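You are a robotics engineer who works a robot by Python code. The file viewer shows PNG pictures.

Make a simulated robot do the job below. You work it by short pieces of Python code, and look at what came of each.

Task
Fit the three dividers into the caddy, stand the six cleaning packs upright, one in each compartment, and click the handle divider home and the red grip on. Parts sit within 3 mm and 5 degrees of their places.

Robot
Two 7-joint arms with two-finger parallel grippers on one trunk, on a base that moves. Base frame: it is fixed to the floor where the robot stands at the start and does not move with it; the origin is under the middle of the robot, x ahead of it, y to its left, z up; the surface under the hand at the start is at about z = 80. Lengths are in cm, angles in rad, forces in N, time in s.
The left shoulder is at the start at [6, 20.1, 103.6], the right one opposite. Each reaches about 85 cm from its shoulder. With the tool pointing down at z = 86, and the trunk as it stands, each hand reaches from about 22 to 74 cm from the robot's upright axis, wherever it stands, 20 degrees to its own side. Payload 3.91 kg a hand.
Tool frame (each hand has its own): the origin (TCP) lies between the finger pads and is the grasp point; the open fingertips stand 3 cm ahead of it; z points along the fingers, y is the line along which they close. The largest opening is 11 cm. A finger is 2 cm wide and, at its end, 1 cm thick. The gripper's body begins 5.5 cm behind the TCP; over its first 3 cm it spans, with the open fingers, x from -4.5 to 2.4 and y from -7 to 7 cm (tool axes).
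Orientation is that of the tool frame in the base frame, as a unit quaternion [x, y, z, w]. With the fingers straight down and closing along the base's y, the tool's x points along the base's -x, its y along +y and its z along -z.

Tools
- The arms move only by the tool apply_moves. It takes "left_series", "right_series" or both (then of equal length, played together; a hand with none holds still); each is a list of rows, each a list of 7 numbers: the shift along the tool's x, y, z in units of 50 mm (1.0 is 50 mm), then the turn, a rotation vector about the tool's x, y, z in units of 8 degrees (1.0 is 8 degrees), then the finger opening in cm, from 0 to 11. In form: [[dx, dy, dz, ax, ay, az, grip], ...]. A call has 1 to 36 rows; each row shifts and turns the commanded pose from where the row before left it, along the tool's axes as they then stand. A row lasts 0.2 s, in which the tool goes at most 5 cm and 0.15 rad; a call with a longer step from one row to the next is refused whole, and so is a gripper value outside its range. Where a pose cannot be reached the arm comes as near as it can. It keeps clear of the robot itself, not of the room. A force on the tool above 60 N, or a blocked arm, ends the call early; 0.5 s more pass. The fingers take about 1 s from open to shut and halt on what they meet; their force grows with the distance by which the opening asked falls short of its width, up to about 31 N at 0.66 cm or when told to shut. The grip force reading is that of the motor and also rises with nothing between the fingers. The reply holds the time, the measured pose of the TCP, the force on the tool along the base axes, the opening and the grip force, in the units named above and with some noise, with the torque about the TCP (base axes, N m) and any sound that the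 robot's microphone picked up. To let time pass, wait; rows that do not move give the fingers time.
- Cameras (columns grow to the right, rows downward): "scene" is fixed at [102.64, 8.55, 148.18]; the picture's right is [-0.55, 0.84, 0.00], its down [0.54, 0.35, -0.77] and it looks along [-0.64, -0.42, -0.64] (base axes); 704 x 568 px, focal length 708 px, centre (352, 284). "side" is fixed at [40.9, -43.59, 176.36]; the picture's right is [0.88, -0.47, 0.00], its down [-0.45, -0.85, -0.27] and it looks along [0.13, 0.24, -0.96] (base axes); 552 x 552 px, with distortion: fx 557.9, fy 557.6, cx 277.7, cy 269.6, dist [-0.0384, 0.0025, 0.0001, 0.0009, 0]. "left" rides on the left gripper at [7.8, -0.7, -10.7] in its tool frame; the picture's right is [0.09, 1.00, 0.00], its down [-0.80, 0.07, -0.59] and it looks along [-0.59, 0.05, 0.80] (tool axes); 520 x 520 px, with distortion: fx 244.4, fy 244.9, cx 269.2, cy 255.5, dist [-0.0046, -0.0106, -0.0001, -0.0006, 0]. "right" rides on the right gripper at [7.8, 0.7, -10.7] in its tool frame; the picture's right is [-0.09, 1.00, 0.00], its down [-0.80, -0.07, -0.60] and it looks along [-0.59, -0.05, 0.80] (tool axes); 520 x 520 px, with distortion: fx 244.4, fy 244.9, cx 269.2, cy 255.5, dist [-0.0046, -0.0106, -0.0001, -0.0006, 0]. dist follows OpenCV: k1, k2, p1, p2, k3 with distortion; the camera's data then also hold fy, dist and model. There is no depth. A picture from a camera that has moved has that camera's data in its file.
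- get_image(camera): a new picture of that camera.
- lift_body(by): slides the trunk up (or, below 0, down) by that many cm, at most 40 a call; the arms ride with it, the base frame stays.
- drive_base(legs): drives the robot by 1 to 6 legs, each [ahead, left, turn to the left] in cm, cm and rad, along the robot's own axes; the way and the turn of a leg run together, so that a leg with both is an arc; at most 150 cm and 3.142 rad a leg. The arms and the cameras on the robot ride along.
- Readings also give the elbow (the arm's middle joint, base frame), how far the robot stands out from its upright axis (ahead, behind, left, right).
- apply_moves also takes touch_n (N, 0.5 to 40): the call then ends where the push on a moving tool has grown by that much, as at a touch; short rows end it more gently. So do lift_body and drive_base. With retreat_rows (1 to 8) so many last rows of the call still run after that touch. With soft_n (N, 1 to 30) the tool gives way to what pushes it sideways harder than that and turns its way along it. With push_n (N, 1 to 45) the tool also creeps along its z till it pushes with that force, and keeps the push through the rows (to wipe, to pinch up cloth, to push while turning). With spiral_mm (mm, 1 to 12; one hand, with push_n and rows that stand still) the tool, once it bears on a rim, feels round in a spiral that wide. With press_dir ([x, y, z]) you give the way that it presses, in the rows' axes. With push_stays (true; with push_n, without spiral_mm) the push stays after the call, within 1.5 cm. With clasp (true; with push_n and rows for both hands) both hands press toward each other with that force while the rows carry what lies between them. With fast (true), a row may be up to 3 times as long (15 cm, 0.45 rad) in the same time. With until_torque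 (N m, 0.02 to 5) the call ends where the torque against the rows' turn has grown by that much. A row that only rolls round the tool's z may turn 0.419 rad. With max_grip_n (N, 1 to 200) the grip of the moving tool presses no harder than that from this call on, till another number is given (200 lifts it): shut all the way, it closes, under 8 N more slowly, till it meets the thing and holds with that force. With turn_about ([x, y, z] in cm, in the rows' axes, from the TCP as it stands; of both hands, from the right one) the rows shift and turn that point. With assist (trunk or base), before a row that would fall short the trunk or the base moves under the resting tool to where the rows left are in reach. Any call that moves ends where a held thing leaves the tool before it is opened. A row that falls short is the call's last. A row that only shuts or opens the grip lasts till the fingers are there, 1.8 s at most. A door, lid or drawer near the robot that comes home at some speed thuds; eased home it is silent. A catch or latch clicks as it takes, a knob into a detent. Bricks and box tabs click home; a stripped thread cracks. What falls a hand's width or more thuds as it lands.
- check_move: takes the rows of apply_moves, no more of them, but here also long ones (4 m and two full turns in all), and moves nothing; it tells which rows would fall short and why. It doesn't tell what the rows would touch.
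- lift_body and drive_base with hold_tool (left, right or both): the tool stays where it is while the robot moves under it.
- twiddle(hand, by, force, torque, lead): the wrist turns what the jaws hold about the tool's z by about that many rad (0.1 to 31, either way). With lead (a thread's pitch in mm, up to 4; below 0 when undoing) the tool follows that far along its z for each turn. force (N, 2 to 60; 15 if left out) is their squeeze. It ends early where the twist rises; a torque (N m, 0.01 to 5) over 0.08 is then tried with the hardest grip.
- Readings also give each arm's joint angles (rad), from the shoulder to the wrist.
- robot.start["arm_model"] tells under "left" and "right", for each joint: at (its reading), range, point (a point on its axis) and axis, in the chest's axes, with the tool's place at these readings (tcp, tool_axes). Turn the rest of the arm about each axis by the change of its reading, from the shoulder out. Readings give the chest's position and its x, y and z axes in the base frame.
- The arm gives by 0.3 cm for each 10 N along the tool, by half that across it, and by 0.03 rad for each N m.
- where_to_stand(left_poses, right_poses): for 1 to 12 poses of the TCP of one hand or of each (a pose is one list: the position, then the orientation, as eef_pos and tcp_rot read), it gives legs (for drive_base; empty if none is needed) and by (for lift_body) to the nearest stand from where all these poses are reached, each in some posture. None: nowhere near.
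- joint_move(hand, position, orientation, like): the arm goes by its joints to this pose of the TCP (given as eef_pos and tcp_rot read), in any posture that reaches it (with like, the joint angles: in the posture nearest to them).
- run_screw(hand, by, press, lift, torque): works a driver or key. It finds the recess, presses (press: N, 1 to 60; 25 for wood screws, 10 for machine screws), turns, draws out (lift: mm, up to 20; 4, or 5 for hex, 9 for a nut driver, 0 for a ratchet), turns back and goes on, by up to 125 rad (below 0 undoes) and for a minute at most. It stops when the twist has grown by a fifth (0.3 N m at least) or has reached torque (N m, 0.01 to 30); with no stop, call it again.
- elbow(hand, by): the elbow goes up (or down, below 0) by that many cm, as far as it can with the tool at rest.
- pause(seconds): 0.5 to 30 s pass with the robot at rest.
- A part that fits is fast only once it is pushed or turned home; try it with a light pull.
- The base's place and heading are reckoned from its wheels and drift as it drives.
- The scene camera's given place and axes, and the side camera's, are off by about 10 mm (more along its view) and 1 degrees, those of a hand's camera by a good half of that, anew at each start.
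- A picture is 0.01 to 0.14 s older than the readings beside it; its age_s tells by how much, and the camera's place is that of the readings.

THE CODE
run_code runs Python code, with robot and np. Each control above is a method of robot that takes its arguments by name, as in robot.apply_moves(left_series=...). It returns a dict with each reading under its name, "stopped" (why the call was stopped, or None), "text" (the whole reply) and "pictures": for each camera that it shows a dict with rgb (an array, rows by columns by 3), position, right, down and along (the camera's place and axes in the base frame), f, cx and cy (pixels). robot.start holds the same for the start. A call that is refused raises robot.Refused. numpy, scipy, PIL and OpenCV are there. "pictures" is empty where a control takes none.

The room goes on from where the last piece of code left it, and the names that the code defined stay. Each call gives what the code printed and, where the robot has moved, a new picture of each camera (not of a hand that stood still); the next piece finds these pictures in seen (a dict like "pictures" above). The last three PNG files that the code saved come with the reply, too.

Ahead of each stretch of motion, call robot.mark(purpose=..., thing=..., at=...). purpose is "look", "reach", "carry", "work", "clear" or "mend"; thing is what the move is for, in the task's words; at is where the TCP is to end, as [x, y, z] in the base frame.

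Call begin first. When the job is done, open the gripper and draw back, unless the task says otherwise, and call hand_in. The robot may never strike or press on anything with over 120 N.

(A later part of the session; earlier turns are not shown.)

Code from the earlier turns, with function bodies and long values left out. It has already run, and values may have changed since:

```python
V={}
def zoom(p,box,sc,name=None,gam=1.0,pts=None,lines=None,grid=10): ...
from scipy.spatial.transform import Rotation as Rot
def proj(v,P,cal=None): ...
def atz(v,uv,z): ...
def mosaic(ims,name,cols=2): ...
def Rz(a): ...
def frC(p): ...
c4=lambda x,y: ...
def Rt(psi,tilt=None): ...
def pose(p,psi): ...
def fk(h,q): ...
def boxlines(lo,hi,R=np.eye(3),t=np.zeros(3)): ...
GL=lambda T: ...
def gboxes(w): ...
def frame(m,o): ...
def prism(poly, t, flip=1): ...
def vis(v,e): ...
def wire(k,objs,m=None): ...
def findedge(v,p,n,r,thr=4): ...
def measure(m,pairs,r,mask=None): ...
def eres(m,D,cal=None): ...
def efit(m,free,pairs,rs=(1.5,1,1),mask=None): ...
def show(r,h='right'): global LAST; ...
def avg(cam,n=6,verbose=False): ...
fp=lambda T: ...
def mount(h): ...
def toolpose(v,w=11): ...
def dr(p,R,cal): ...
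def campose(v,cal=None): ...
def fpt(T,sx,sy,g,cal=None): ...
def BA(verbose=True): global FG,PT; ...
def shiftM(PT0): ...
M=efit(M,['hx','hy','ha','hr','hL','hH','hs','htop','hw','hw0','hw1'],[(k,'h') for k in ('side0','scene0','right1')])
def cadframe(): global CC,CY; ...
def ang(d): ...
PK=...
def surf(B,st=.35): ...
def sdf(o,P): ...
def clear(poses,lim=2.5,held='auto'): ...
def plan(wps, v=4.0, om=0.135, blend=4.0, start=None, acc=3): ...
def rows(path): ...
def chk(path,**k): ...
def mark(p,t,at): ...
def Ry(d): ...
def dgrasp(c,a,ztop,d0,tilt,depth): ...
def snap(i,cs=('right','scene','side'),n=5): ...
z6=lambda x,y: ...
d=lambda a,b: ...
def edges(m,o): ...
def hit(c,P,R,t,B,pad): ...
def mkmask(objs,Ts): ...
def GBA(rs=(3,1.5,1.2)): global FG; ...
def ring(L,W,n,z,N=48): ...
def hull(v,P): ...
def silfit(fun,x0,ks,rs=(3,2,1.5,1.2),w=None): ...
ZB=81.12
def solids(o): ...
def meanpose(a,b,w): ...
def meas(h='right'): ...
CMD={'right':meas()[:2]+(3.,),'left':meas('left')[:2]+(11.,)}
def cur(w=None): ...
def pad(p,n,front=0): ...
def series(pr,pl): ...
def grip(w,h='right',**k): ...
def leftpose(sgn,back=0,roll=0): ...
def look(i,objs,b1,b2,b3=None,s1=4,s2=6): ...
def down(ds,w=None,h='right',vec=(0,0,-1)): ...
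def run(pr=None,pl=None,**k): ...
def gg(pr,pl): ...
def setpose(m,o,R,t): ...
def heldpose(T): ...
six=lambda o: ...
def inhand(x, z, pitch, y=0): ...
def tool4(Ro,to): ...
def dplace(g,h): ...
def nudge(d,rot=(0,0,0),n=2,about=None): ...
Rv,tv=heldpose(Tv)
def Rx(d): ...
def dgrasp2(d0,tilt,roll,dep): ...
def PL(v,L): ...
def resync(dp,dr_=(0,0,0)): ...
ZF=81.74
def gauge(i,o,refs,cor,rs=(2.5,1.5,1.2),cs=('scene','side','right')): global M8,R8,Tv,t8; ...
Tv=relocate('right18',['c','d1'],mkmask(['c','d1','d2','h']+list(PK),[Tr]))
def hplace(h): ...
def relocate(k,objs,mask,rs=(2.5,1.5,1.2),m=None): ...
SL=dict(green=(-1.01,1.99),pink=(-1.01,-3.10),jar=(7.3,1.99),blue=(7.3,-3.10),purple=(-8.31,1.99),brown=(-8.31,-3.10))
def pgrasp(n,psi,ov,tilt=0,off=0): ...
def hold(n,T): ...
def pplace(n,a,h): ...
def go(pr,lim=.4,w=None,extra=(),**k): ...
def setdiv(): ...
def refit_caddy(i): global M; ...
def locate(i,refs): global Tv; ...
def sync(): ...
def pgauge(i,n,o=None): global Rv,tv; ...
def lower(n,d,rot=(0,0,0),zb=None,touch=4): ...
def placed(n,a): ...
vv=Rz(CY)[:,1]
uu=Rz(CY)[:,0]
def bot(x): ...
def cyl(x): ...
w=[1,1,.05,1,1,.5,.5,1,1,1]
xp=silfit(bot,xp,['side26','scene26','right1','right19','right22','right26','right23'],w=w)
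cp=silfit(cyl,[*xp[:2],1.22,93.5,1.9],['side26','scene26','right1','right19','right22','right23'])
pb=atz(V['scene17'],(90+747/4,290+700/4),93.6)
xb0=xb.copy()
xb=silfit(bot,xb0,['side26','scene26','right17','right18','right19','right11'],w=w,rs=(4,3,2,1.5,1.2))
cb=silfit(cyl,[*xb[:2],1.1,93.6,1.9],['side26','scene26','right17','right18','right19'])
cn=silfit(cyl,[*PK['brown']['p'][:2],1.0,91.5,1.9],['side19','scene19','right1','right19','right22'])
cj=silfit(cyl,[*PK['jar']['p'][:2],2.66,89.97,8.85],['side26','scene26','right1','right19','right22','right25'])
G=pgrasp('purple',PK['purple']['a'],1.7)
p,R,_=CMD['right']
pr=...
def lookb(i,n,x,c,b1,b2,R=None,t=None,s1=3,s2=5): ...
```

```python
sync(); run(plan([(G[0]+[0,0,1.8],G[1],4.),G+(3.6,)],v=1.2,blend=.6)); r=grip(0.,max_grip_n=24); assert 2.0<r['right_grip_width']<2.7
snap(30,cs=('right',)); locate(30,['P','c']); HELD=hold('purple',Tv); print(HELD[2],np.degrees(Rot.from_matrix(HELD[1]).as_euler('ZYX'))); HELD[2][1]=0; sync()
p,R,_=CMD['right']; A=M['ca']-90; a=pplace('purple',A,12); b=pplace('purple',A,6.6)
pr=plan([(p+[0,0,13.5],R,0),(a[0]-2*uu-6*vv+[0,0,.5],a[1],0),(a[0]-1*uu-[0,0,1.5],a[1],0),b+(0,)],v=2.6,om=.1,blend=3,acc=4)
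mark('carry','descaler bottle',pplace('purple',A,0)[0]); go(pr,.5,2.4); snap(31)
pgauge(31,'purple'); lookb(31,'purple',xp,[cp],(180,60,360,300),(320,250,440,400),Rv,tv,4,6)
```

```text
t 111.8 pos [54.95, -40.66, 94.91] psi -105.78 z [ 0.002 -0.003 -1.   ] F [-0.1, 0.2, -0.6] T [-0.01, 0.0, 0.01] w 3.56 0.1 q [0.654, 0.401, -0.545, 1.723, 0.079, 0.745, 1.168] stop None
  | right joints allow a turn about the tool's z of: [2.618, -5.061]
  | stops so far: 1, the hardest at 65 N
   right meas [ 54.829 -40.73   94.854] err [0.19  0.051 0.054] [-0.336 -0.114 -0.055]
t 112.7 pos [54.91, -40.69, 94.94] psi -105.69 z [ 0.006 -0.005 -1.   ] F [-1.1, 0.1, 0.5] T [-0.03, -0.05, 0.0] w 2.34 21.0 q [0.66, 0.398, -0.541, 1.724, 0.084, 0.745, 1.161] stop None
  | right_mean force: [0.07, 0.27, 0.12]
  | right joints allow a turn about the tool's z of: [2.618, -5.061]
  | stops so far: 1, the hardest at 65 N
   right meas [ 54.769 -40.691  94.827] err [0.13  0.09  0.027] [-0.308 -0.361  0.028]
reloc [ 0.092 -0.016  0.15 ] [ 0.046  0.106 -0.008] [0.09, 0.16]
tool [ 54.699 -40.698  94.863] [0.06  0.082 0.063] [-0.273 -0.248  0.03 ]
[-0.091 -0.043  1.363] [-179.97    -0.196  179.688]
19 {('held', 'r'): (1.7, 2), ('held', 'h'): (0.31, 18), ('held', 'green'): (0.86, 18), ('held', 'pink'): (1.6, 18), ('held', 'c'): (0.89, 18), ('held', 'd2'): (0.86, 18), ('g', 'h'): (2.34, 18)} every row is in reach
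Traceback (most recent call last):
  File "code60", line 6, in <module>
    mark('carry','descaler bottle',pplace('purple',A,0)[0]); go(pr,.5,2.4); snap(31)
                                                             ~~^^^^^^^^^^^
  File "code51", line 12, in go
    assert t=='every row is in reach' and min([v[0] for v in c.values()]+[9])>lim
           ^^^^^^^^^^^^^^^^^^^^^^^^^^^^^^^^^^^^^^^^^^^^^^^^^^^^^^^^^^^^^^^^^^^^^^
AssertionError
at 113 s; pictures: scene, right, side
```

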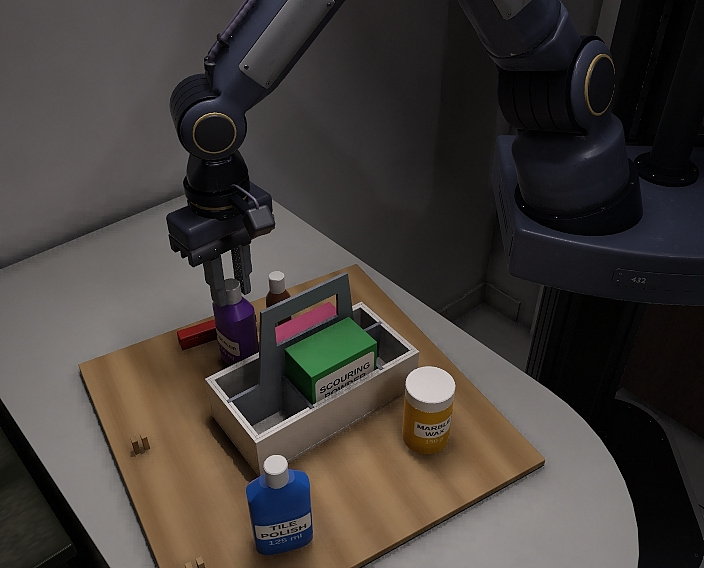

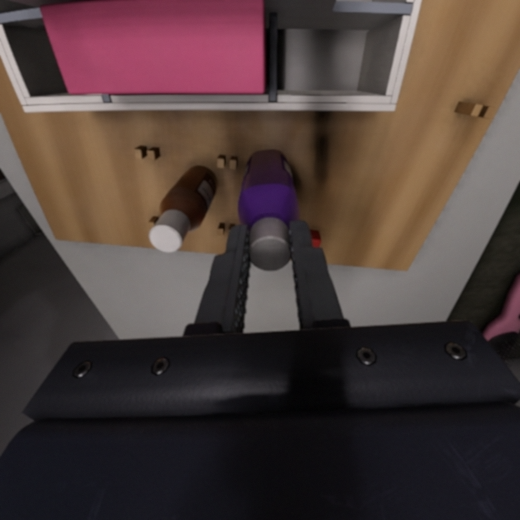

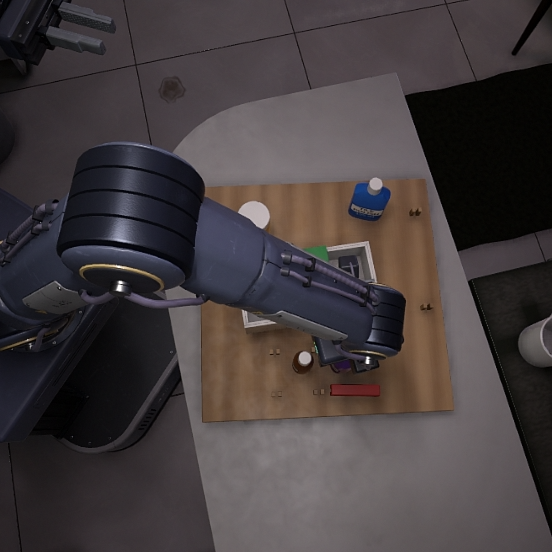

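```python
pr=plan([(p+[0,0,13.5],R,0),(a[0]-2*uu-6*vv+[0,0,.5],a[1],0),(a[0]-1*uu+.3*vv-[0,0,1.5],a[1],0),(b[0]+.2*vv,b[1],0)],v=2.6,om=.1,blend=3,acc=4)
mark('carry','descaler bottle',pplace('purple',A,0)[0]); go(pr,.4,2.4); snap(31)
pgauge(31,'purple'); lookb(31,'purple',xp,[cp],(180,60,360,300),(320,250,440,400),Rv,tv,4,6)
```

```text
19 {('held', 'r'): (1.7, 2), ('held', 'h'): (0.5, 18), ('held', 'green'): (0.86, 18), ('held', 'pink'): (1.73, 18), ('held', 'c'): (0.86, 18), ('held', 'd2'): (0.86, 18)} every row is in reach
t 116.7 pos [48.86, -23.04, 102.01] psi -111.35 z [ 0.003 -0.001 -1.   ] F [-0.2, 0.2, -1.5] T [0.05, 0.02, -0.03] w 2.33 20.8 q [0.309, -0.003, -0.288, 2.143, -0.394, 0.834, 2.089] stop None
  | right joints allow a turn about the tool's z of: [0.873, -5.061]
  | stops so far: 1, the hardest at 65 N
   right meas [ 48.795 -23.057 102.041] err [ 0.157 -0.019 -0.042] [ 0.263  0.039 -0.147]
reloc [-0.117  0.087  0.018] [-0.03  -0.117  0.049] [0.1, 0.64, 0.5, 0.39]
tool [ 48.641 -22.996 102.088] [0.004 0.043 0.005] [ 0.229 -0.099 -0.125]
bottom [-8.32   2.291 88.344] top [ -8.322   2.237 100.724] yaw -90.12490320988385 want (-8.31, 1.99)
at 117 s; pictures: scene, right, left, side, a.png, b.png
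```

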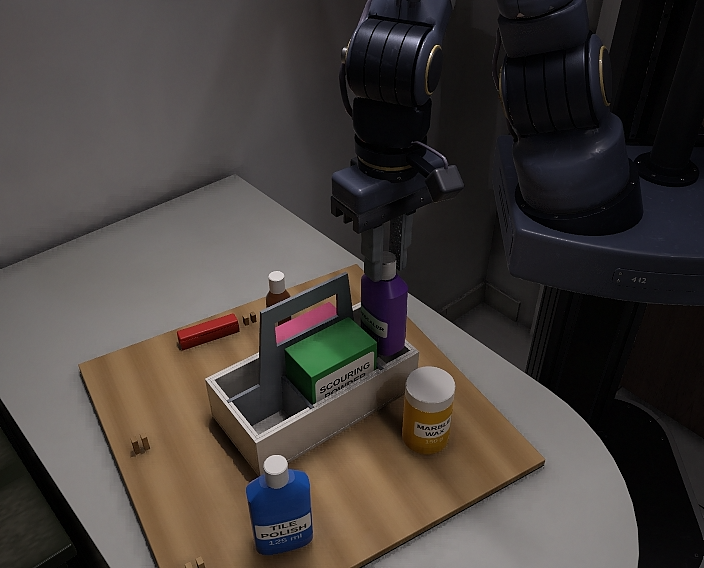

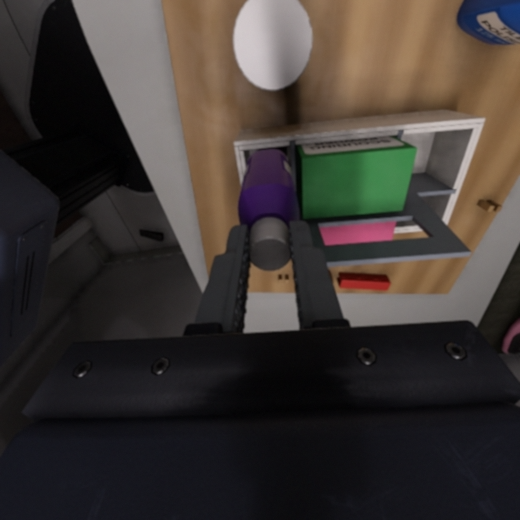

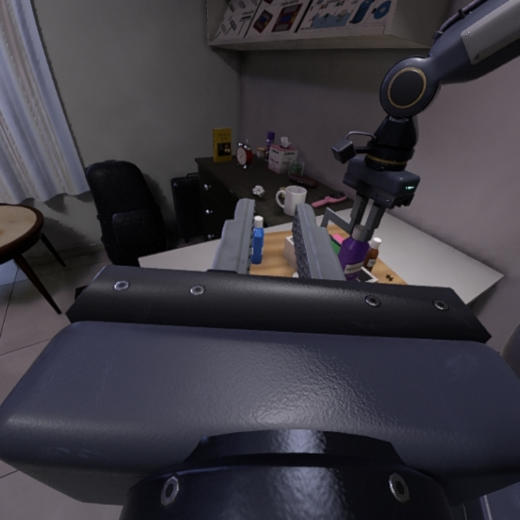

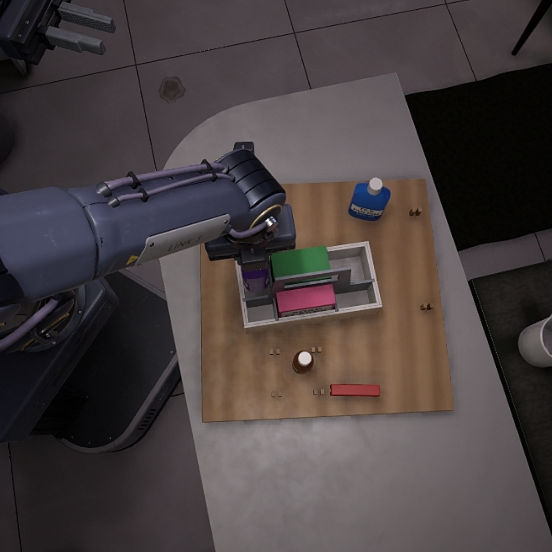

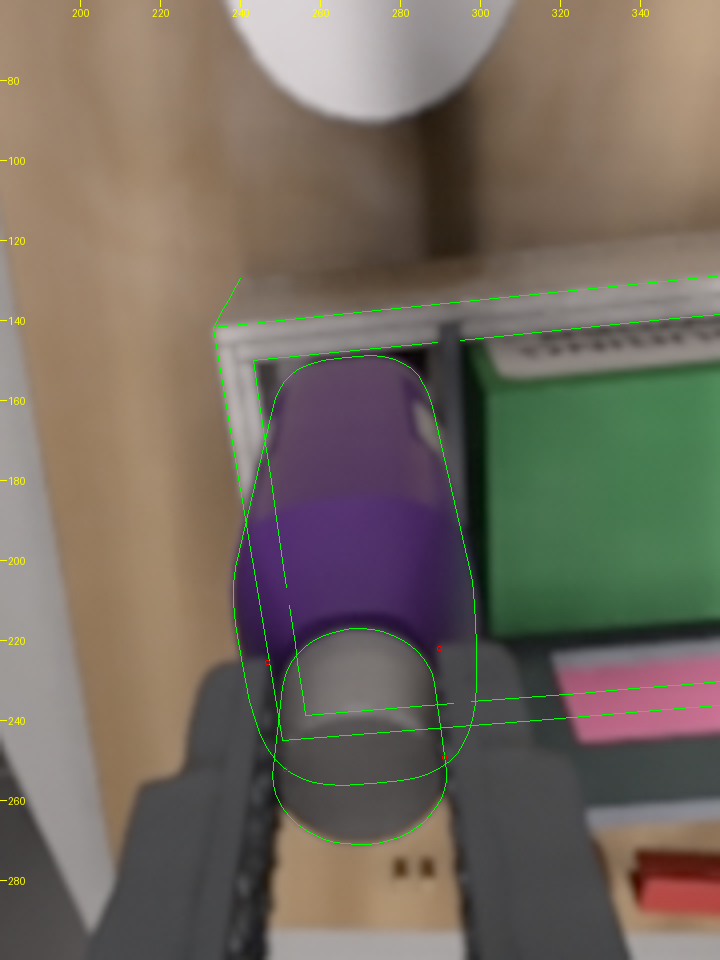

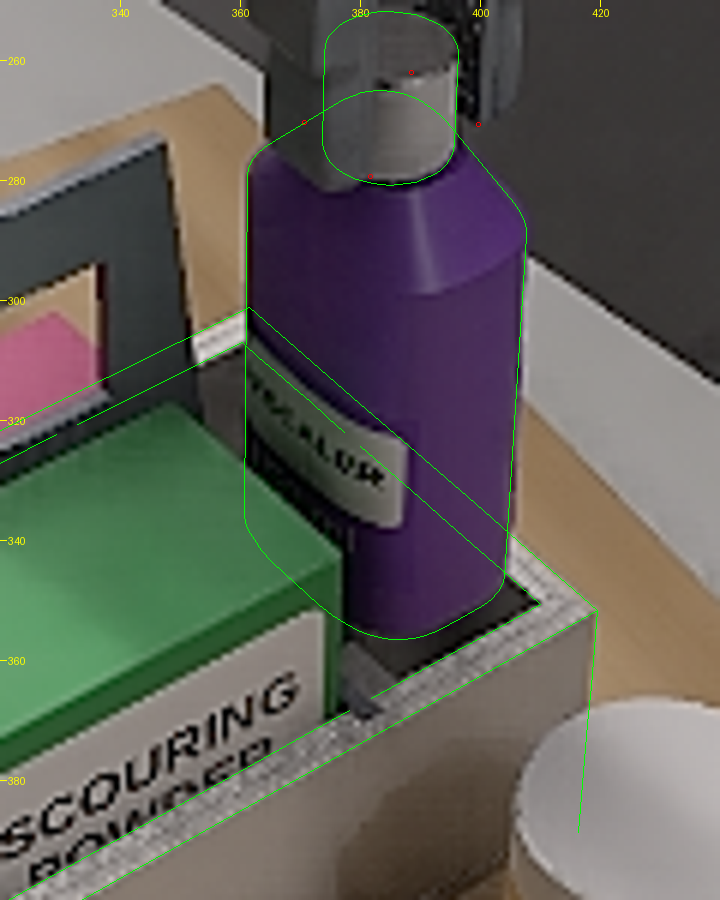

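```python
sync(); r=lower('purple',(0.0,-.27),(-.15,0,0),touch=3.5)
placed('purple',A)
for pc,ov in [(25,2.2),(30,2.2),(35,2.2),(40,2.2),(45,2.2),(30,1.6),(35,1.6),(40,1.6),(-40,1.6),(-35,.8)]:
    G=pgrasp('jar',0,ov); HELD=hold('jar',G); print(pc,ov,clear([pplace('jar',M['ca']+pc,0)+(6.1,)],held=None))
HELD=None
```

```text
t 121.6 pos [48.68, -23.37, 95.45] psi -111.35 z [ 0.006 -0.001 -1.   ] F [0.3, 0.4, -0.5] T [-0.02, 0.0, 0.02] w 2.33 20.8 q [0.37, 0.18, -0.335, 2.201, -0.389, 0.571, 2.059] stop stopped in row 22 (right hand): the force on the tool changed by as much as was asked; the commanded pose now lies on the row's line, as far along as the tool got
  | right joints allow a turn about the tool's z of: [2.269, -5.236]
  | stops so far: 1, the hardest at 65 N
  | stopped in row 22 (right hand): the force on the tool changed by as much as was asked; the commanded pose now lies on the row's line, as far along as the tool got
   right meas [ 48.633 -23.35   95.455] err [ 0.031 -0.117  0.001] [ 0.132 -0.098  0.005]
travel 6.618871291128457 expected 6.604324484128156
25 2.2 {('g', 'c'): (0.97, 0), ('g', 'd1'): (1.09, 0), ('g', 'h'): (0.2, 0), ('g', 'green'): (1.37, 0)}
30 2.2 {('g', 'c'): (0.97, 0), ('g', 'd1'): (0.98, 0), ('g', 'h'): (0.31, 0), ('g', 'green'): (1.01, 0)}
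35 2.2 {('g', 'c'): (0.97, 0), ('g', 'd1'): (0.95, 0), ('g', 'h'): (0.45, 0), ('g', 'green'): (0.63, 0)}
40 2.2 {('g', 'c'): (0.97, 0), ('g', 'd1'): (0.95, 0), ('g', 'h'): (0.58, 0), ('g', 'green'): (0.29, 0)}
45 2.2 {('g', 'c'): (0.97, 0), ('g', 'd1'): (0.95, 0), ('g', 'h'): (0.69, 0), ('g', 'green'): (-0.06, 0)}
30 1.6 {('g', 'c'): (1.57, 0), ('g', 'd1'): (1.57, 0), ('g', 'h'): (0.31, 0), ('g', 'green'): (1.01, 0)}
35 1.6 {('g', 'c'): (1.57, 0), ('g', 'd1'): (1.55, 0), ('g', 'h'): (0.45, 0), ('g', 'green'): (0.67, 0)}
40 1.6 {('g', 'c'): (1.57, 0), ('g', 'd1'): (1.55, 0), ('g', 'h'): (0.58, 0), ('g', 'green'): (0.41, 0)}
-40 1.6 {('g', 'c'): (1.57, 0), ('g', 'd1'): (1.55, 0), ('g', 'h'): (-0.2, 0), ('g', 'green'): (0.41, 0), ('g', 'pink'): (1.02, 0)}
-35 0.8 {('g', 'c'): (2.37, 0), ('g', 'd1'): (2.35, 0), ('g', 'h'): (-0.19, 0), ('g', 'green'): (0.66, 0), ('g', 'pink'): (0.95, 0)}
at 122 s; pictures: scene, right, left, side
```

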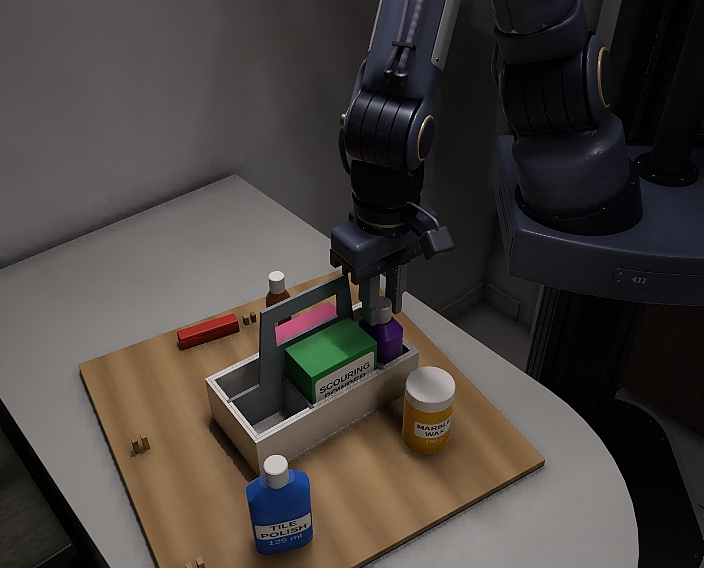

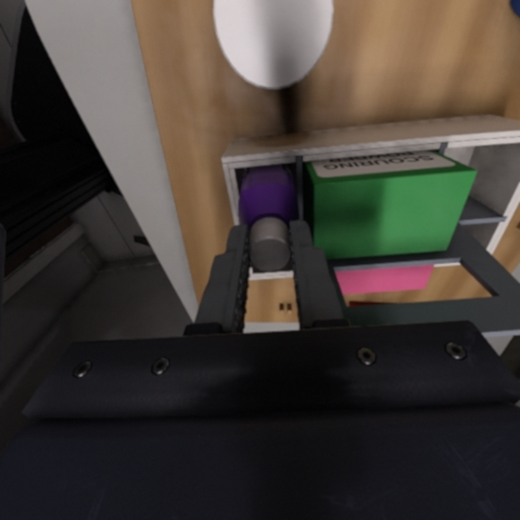

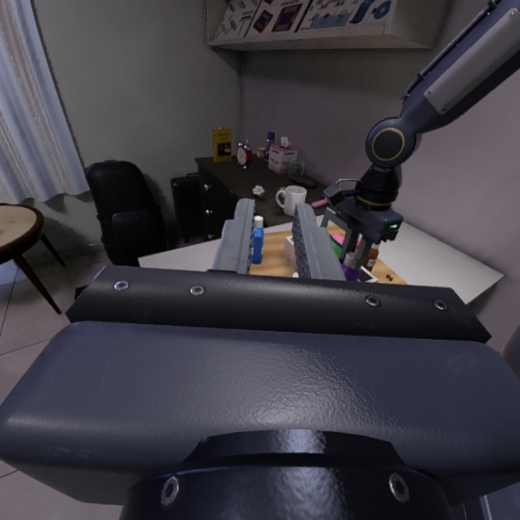

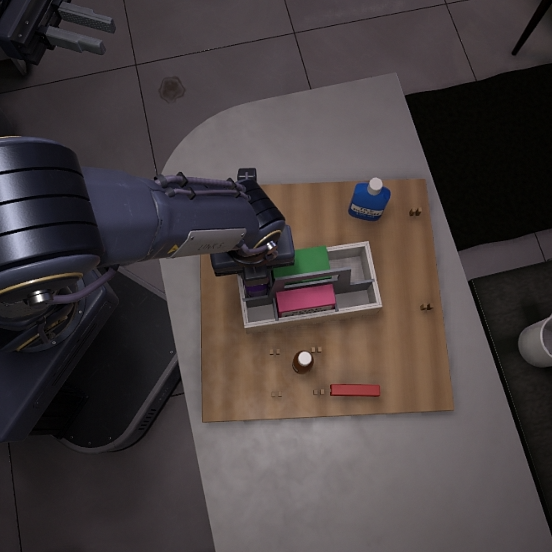

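```python
PK['jar']['a']=-50
G=pgrasp('jar',-50,2.0,8,-.14); HELD=hold('jar',G); print(clear([G+(7,)],held=None),clear([pplace('jar',M['ca']+33,0)+(6.2,)],held=None)); HELD=None
p,R,_=CMD['right']
pr=plan([(p+[0,0,4.5],R,4.),(G[0]+[0,0,7.5],G[1],7.2),(G[0]+[0,0,3.3],G[1],7.2)],start=(p,R,3.8),v=2,om=.12,blend=2,acc=3)
print(clear(pr))
mark('clear','descaler bottle',p+[0,0,4.5]); grip(3.8)
mark('reach','marble wax jar',G[0]); go(pr,.15); snap(32)
refit_caddy(32); print(toolpose(V['right32'])[0])
lookb(32,'jar',None,[cj],(100,0,440,340),(340,300,500,470))
```

```text
{('g', 'c'): (1.96, 0), ('g', 'jar'): (0.84, 0), ('g', 'purple'): (2.27, 0)} {('g', 'c'): (1.05, 0), ('g', 'd1'): (1.28, 0), ('g', 'h'): (1.03, 0), ('g', 'green'): (0.66, 0)}
{('g', 'h'): (1.99, 0), ('g', 'green'): (0.85, 0), ('g', 'purple'): (0.22, 0), ('g', 'jar'): (1.51, 15)}
t 122.7 pos [48.66, -23.35, 95.42] psi -111.35 z [ 0.003 -0.001 -1.   ] F [0.3, -0.2, 0.1] T [0.02, 0.01, 0.04] w 3.85 0.1 q [0.37, 0.182, -0.335, 2.201, -0.389, 0.571, 2.059] stop None
  | right_mean force: [-0.18, -0.05, -0.27]
  | right joints allow a turn about the tool's z of: [2.269, -5.236]
  | stops so far: 1, the hardest at 65 N
   right meas [ 48.612 -23.331  95.423] err [ 0.01  -0.098 -0.032] [0.142 0.014 0.005]
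16 {('g', 'h'): (1.99, 0), ('g', 'green'): (0.85, 0), ('g', 'purple'): (0.22, 0), ('g', 'jar'): (1.51, 15)} every row is in reach
t 126.1 pos [53.43, -14.62, 94.3] psi -49.77 z [-0.093  0.103 -0.99 ] F [-0.9, 0.4, -0.4] T [0.0, -0.02, -0.03] w 7.15 0.1 q [0.358, 0.386, -0.127, 1.998, -0.244, 0.702, 1.086] stop None
  | right joints allow a turn about the tool's z of: [3.142, -4.887]
  | stops so far: 1, the hardest at 65 N
   right meas [ 53.365 -14.589  94.293] err [-0.062 -0.038 -0.027] [-0.179  0.124  0.183]
{'cx': 55.56, 'cy': -28.178, 'ca': -21.273}
[('scene32', 'c', 169, 0.12), ('side32', 'c', 146, 0.1)]
[ 53.3   -14.558  94.286]
at 126 s; pictures: scene, right, left, side, a.png, b.png
```

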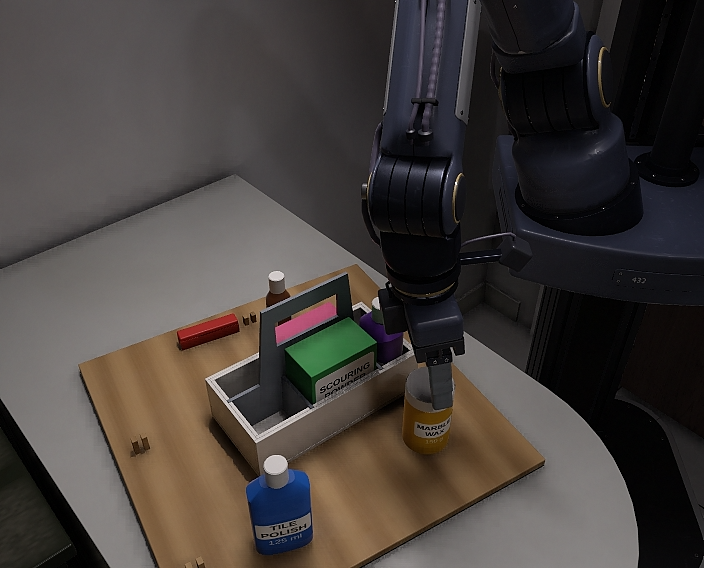

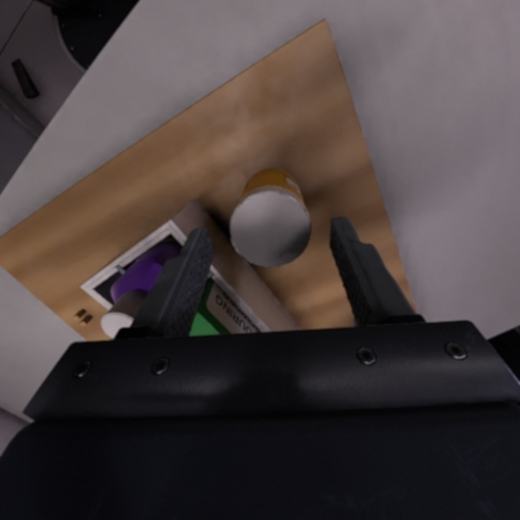

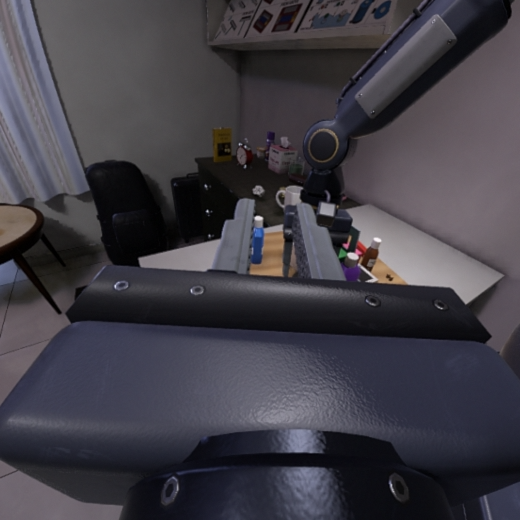

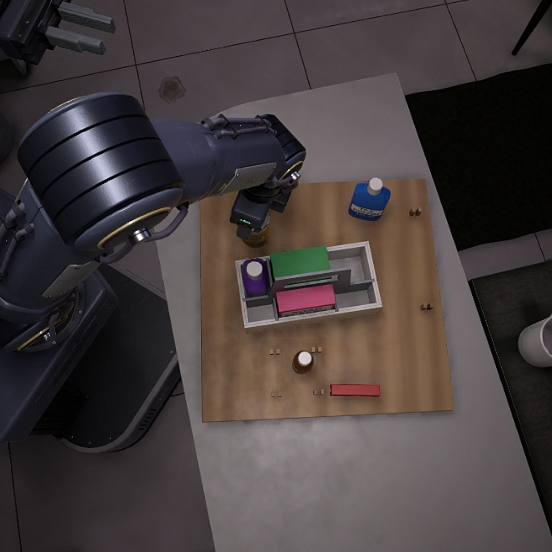

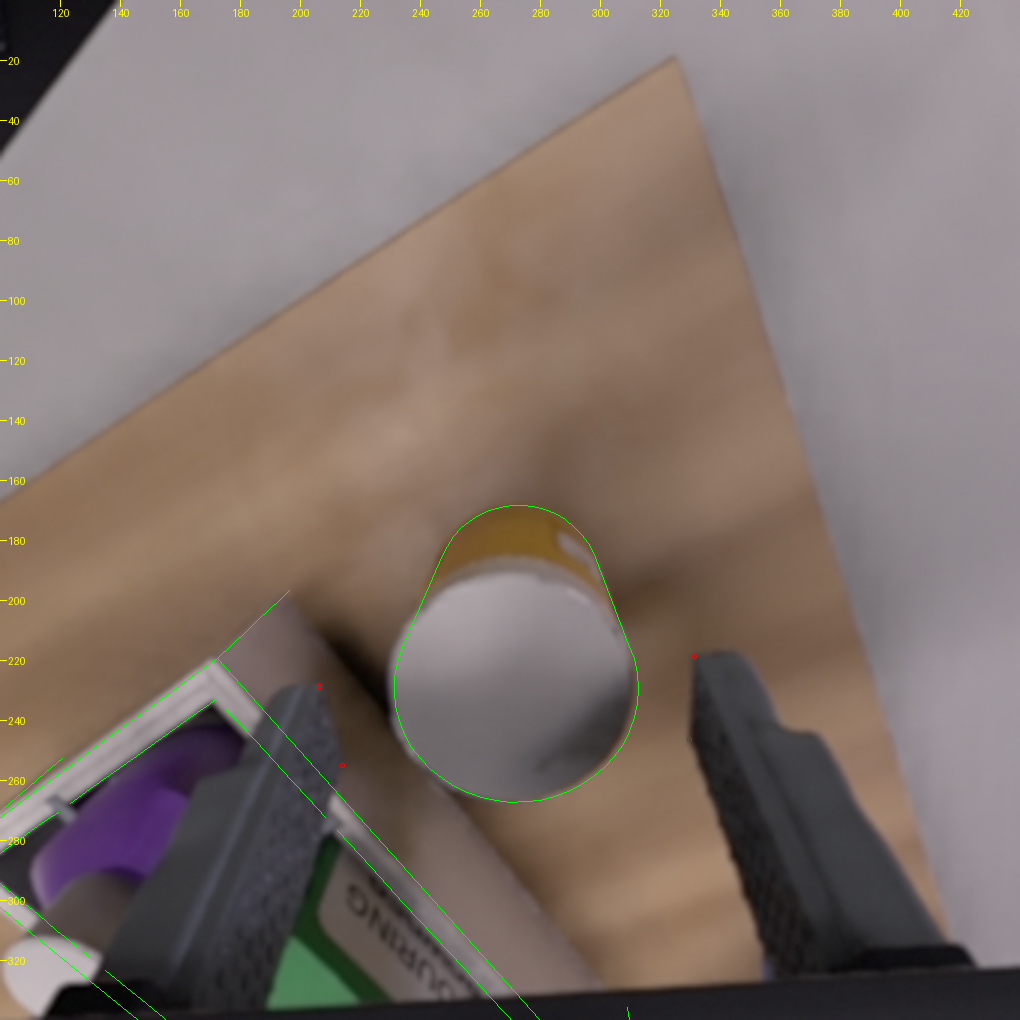

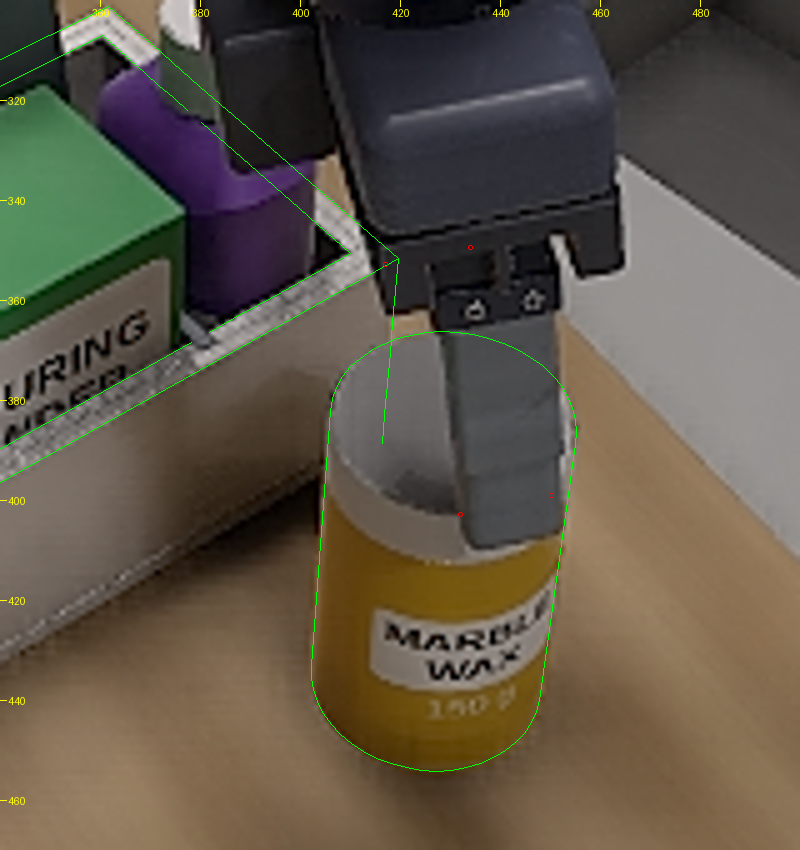

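```python
locate(32,['c']); sync(); run(plan([G+(6.5,)],v=1.2)); r=grip(0.,max_grip_n=24); assert 4.9<r['right_grip_width']<5.6
snap(33,cs=('right',)); locate(33,['c']); HELD=hold('jar',Tv); print(HELD[2],np.degrees(Rot.from_matrix(HELD[1]).as_euler('ZYX'))); HELD[2][1]=0; sync()
p,R,_=CMD['right']; A=M['ca']+33; a=pplace('jar',A,12); b=pplace('jar',A,6.6)
pr=plan([(p+[0,0,12],R,0),(a[0]+.5*uu+1.5*vv,a[1],0),(b[0]+.2*vv,b[1],0)],v=2.6,om=.12,blend=3,acc=4)
mark('carry','marble wax jar',pplace('jar',A,0)[0]); go(pr,.35,5.3); snap(34)
pgauge(34,'jar'); lookb(34,'jar',None,[cj],(140,60,400,340),(220,300,360,470),Rv,tv,3,5)
```

```text
reloc [ 0.08   0.062 -0.009] [-0.015 -0.022 -0.004] [0.18]
tool [ 53.384 -14.499  94.28 ] [-0.043  0.051 -0.041] [-0.163  0.037  0.134]
t 127.5 pos [53.58, -14.62, 90.96] psi -50.42 z [-0.086  0.109 -0.99 ] F [0.0, 0.5, 0.7] T [0.01, -0.02, 0.02] w 6.52 0.0 q [0.386, 0.471, -0.138, 2.005, -0.243, 0.597, 1.075] stop None
  | right joints allow a turn about the tool's z of: [3.142, -4.712]
  | stops so far: 1, the hardest at 65 N
   right meas [ 53.561 -14.633  90.936] err [ 0.134 -0.082 -0.084] [ 0.053 -0.166 -0.419]
t 128.8 pos [53.53, -14.63, 90.96] psi -50.31 z [-0.088  0.108 -0.99 ] F [-0.7, 1.5, 2.4] T [0.02, 0.01, 0.0] w 5.31 21.4 q [0.386, 0.471, -0.136, 2.004, -0.241, 0.602, 1.073] stop None
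  | right_mean force: [0.07, 0.45, 0.8]
  | right joints allow a turn about the tool's z of: [3.142, -4.712]
  | stops so far: 1, the hardest at 65 N
   right meas [ 53.524 -14.688  90.932] err [ 0.097 -0.137 -0.088] [ 0.03  -0.023 -0.285]
reloc [-0.104  0.157  0.05 ] [-0.024  0.011 -0.09 ] [0.16]
tool [ 53.404 -14.598  90.955] [-0.023 -0.048 -0.065] [ 0.008 -0.003 -0.353]
[0.169 0.047 0.958] [179.644   8.004 179.943]
20 {('held', 'green'): (0.81, 19), ('held', 'h'): (0.16, 19), ('g', 'h'): (1.72, 19), ('held', 'c'): (0.86, 19), ('held', 'd1'): (0.85, 19)} every row is in reach
Traceback (most recent call last):
  File "code64", line 6, in <module>
    mark('carry','marble wax jar',pplace('jar',A,0)[0]); go(pr,.35,5.3); snap(34)
                                                         ~~^^^^^^^^^^^^
  File "code51", line 12, in go
    assert t=='every row is in reach' and min([v[0] for v in c.values()]+[9])>lim
           ^^^^^^^^^^^^^^^^^^^^^^^^^^^^^^^^^^^^^^^^^^^^^^^^^^^^^^^^^^^^^^^^^^^^^^
AssertionError
at 129 s; pictures: scene, right, left, side
```

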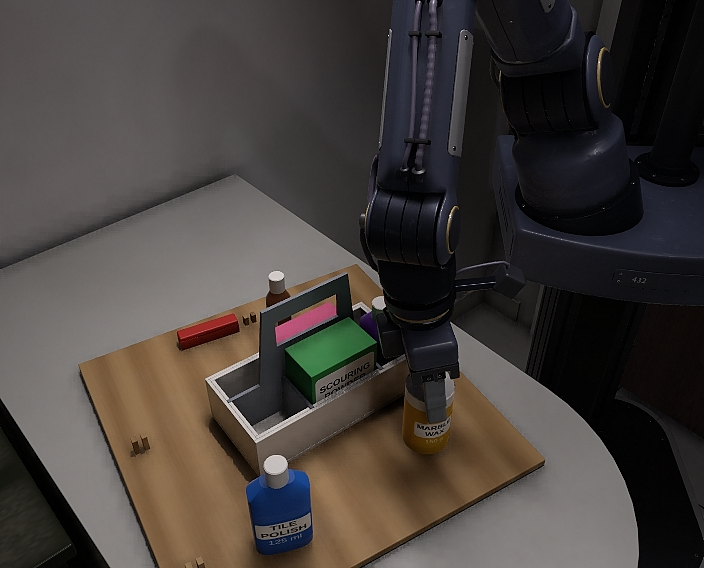

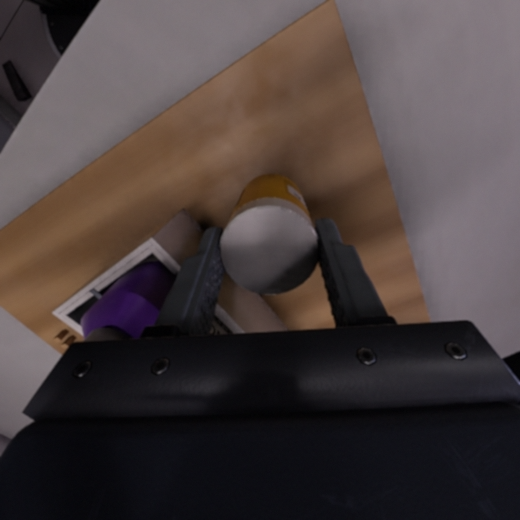

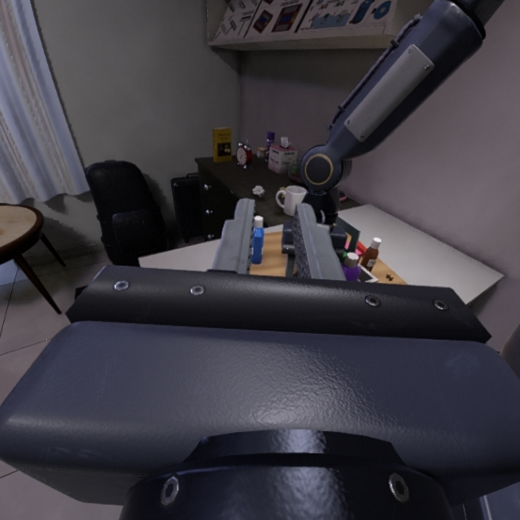

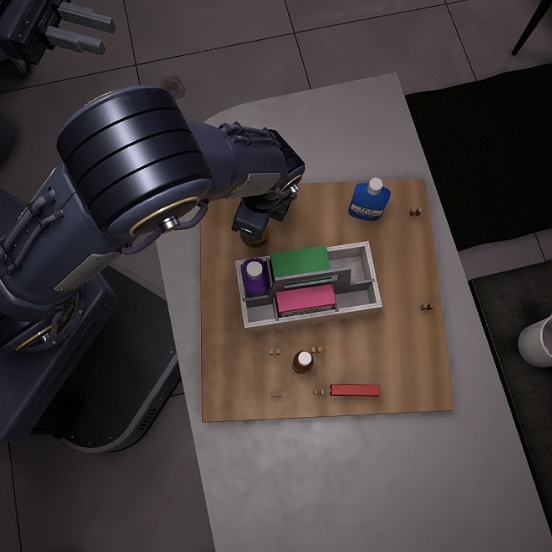

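```python
run(pr); snap(34)
pgauge(34,'jar'); lookb(34,'jar',None,[cj],(140,60,400,340),(220,300,360,470),Rv,tv,3,5)
```

```text
t 133.0 pos [63.73, -28.84, 98.06] psi 11.39 z [-0.136 -0.028 -0.99 ] F [0.5, -0.4, -2.8] T [0.02, 0.0, 0.0] w 5.32 21.3 q [0.658, 0.496, -0.04, 1.475, -0.342, 1.1, -0.222] stop None
  | right joints allow a turn about the tool's z of: [4.189, -2.967]
  | stops so far: 1, the hardest at 65 N
   right meas [ 63.728 -28.822  98.028] err [ 0.276 -0.096 -0.147] [ 0.002 -0.027  0.043]
reloc [-0.203  0.019  0.086] [ 0.03  -0.024  0.037] [0.12, 0.1, 0.28]
tool [ 63.528 -28.775  98.084] [ 0.075 -0.049 -0.091] [ 0.044 -0.023  0.11 ]
bottom [ 7.389  2.18  88.249] top [ 7.388  2.172 97.159] yaw 33.11005425791558 want (7.3, 1.99)
at 133 s; pictures: scene, right, left, side, a.png, b.png
```

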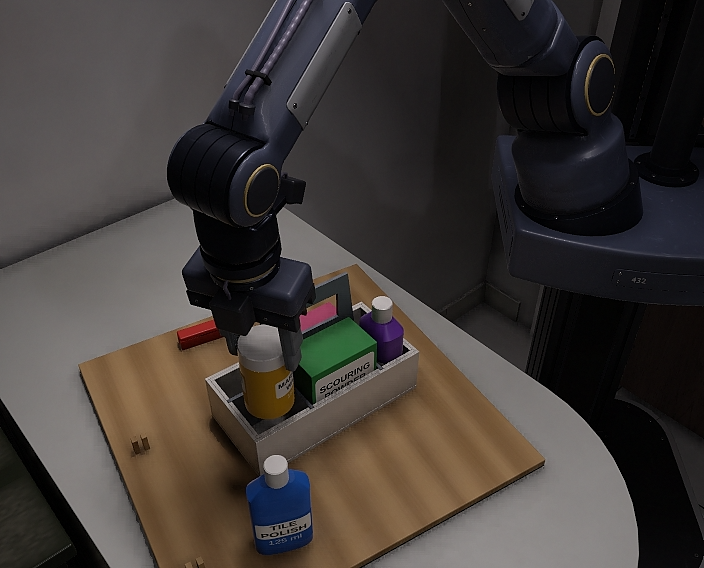

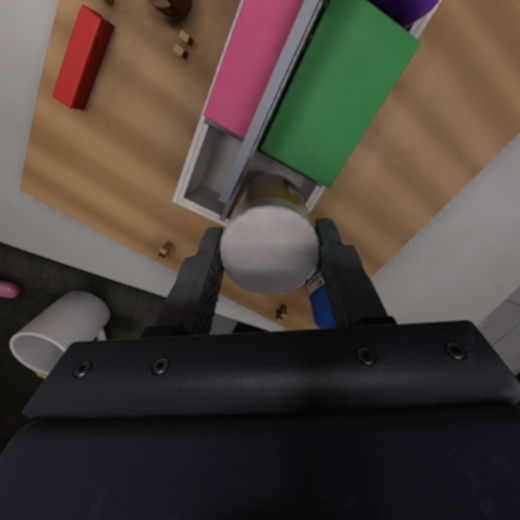

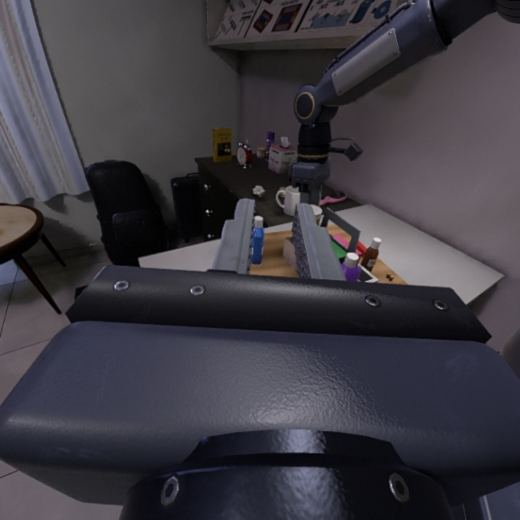

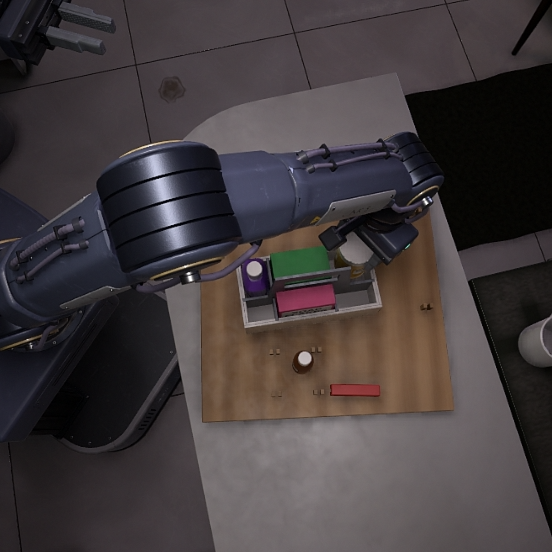

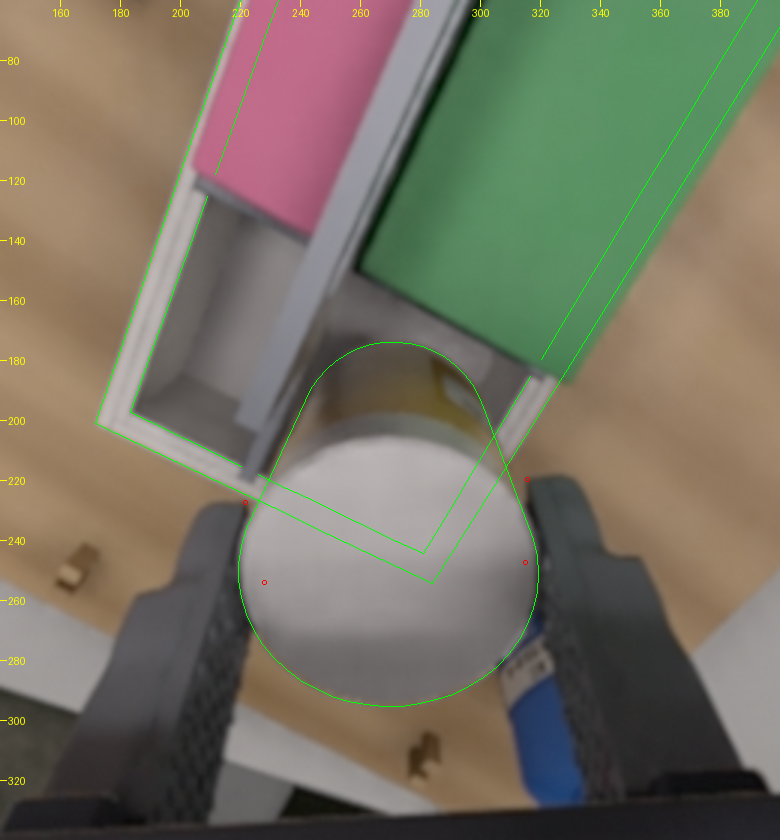

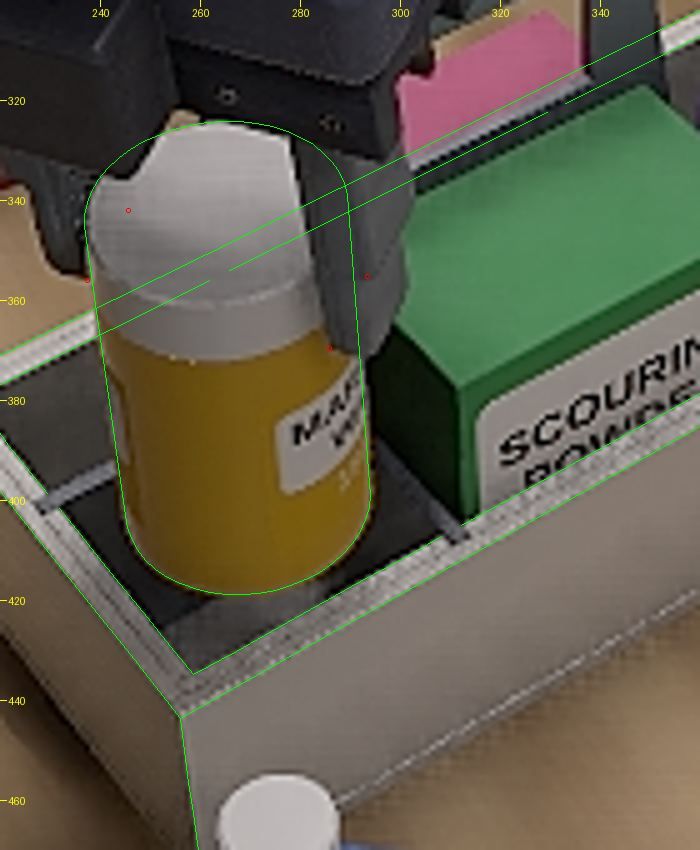

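```python
sync(); r=lower('jar',(-.06,-.19),touch=3.5)
placed('jar',M['ca'])
for d in (0,15,25,35,45):
    G=pgrasp('blue',PK['blue']['a']+d,1.7); HELD=hold('blue',G); print(d,clear([pplace('blue',M['ca'],0)+(3.4,)],held=None))
HELD=None
```

```text
t 137.9 pos [63.31, -28.95, 91.59] psi 11.40 z [-0.135 -0.03  -0.99 ] F [0.2, -0.2, -0.1] T [0.01, 0.02, -0.01] w 5.32 21.4 q [0.686, 0.611, -0.059, 1.506, -0.353, 0.948, -0.211] stop stopped in row 22 (right hand): the force on the tool changed by as much as was asked; the commanded pose now lies on the row's line, as far along as the tool got
  | right joints allow a turn about the tool's z of: [4.189, -3.142]
  | stops so far: 1, the hardest at 65 N
  | stopped in row 22 (right hand): the force on the tool changed by as much as was asked; the commanded pose now lies on the row's line, as far along as the tool got
   right meas [ 63.384 -28.897  91.574] err [-0.078  0.047 -0.001] [-0.078 -0.065 -0.032]
travel 6.492567479546366 expected 6.508669174461616
0 {('g', 'h'): (-0.04, 0), ('g', 'jar'): (1.82, 0)}
15 {('g', 'h'): (-0.19, 0), ('g', 'green'): (2.31, 0), ('g', 'jar'): (1.82, 0)}
25 {('g', 'h'): (-0.2, 0), ('g', 'green'): (1.97, 0), ('g', 'pink'): (2.28, 0), ('g', 'jar'): (1.82, 0)}
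35 {('g', 'h'): (-0.2, 0), ('g', 'green'): (1.79, 0), ('g', 'pink'): (1.96, 0), ('g', 'jar'): (1.82, 0)}
45 {('g', 'h'): (-0.19, 0), ('g', 'green'): (1.84, 0), ('g', 'pink'): (1.77, 0), ('g', 'jar'): (1.82, 0)}
at 138 s; pictures: scene, right, side
```

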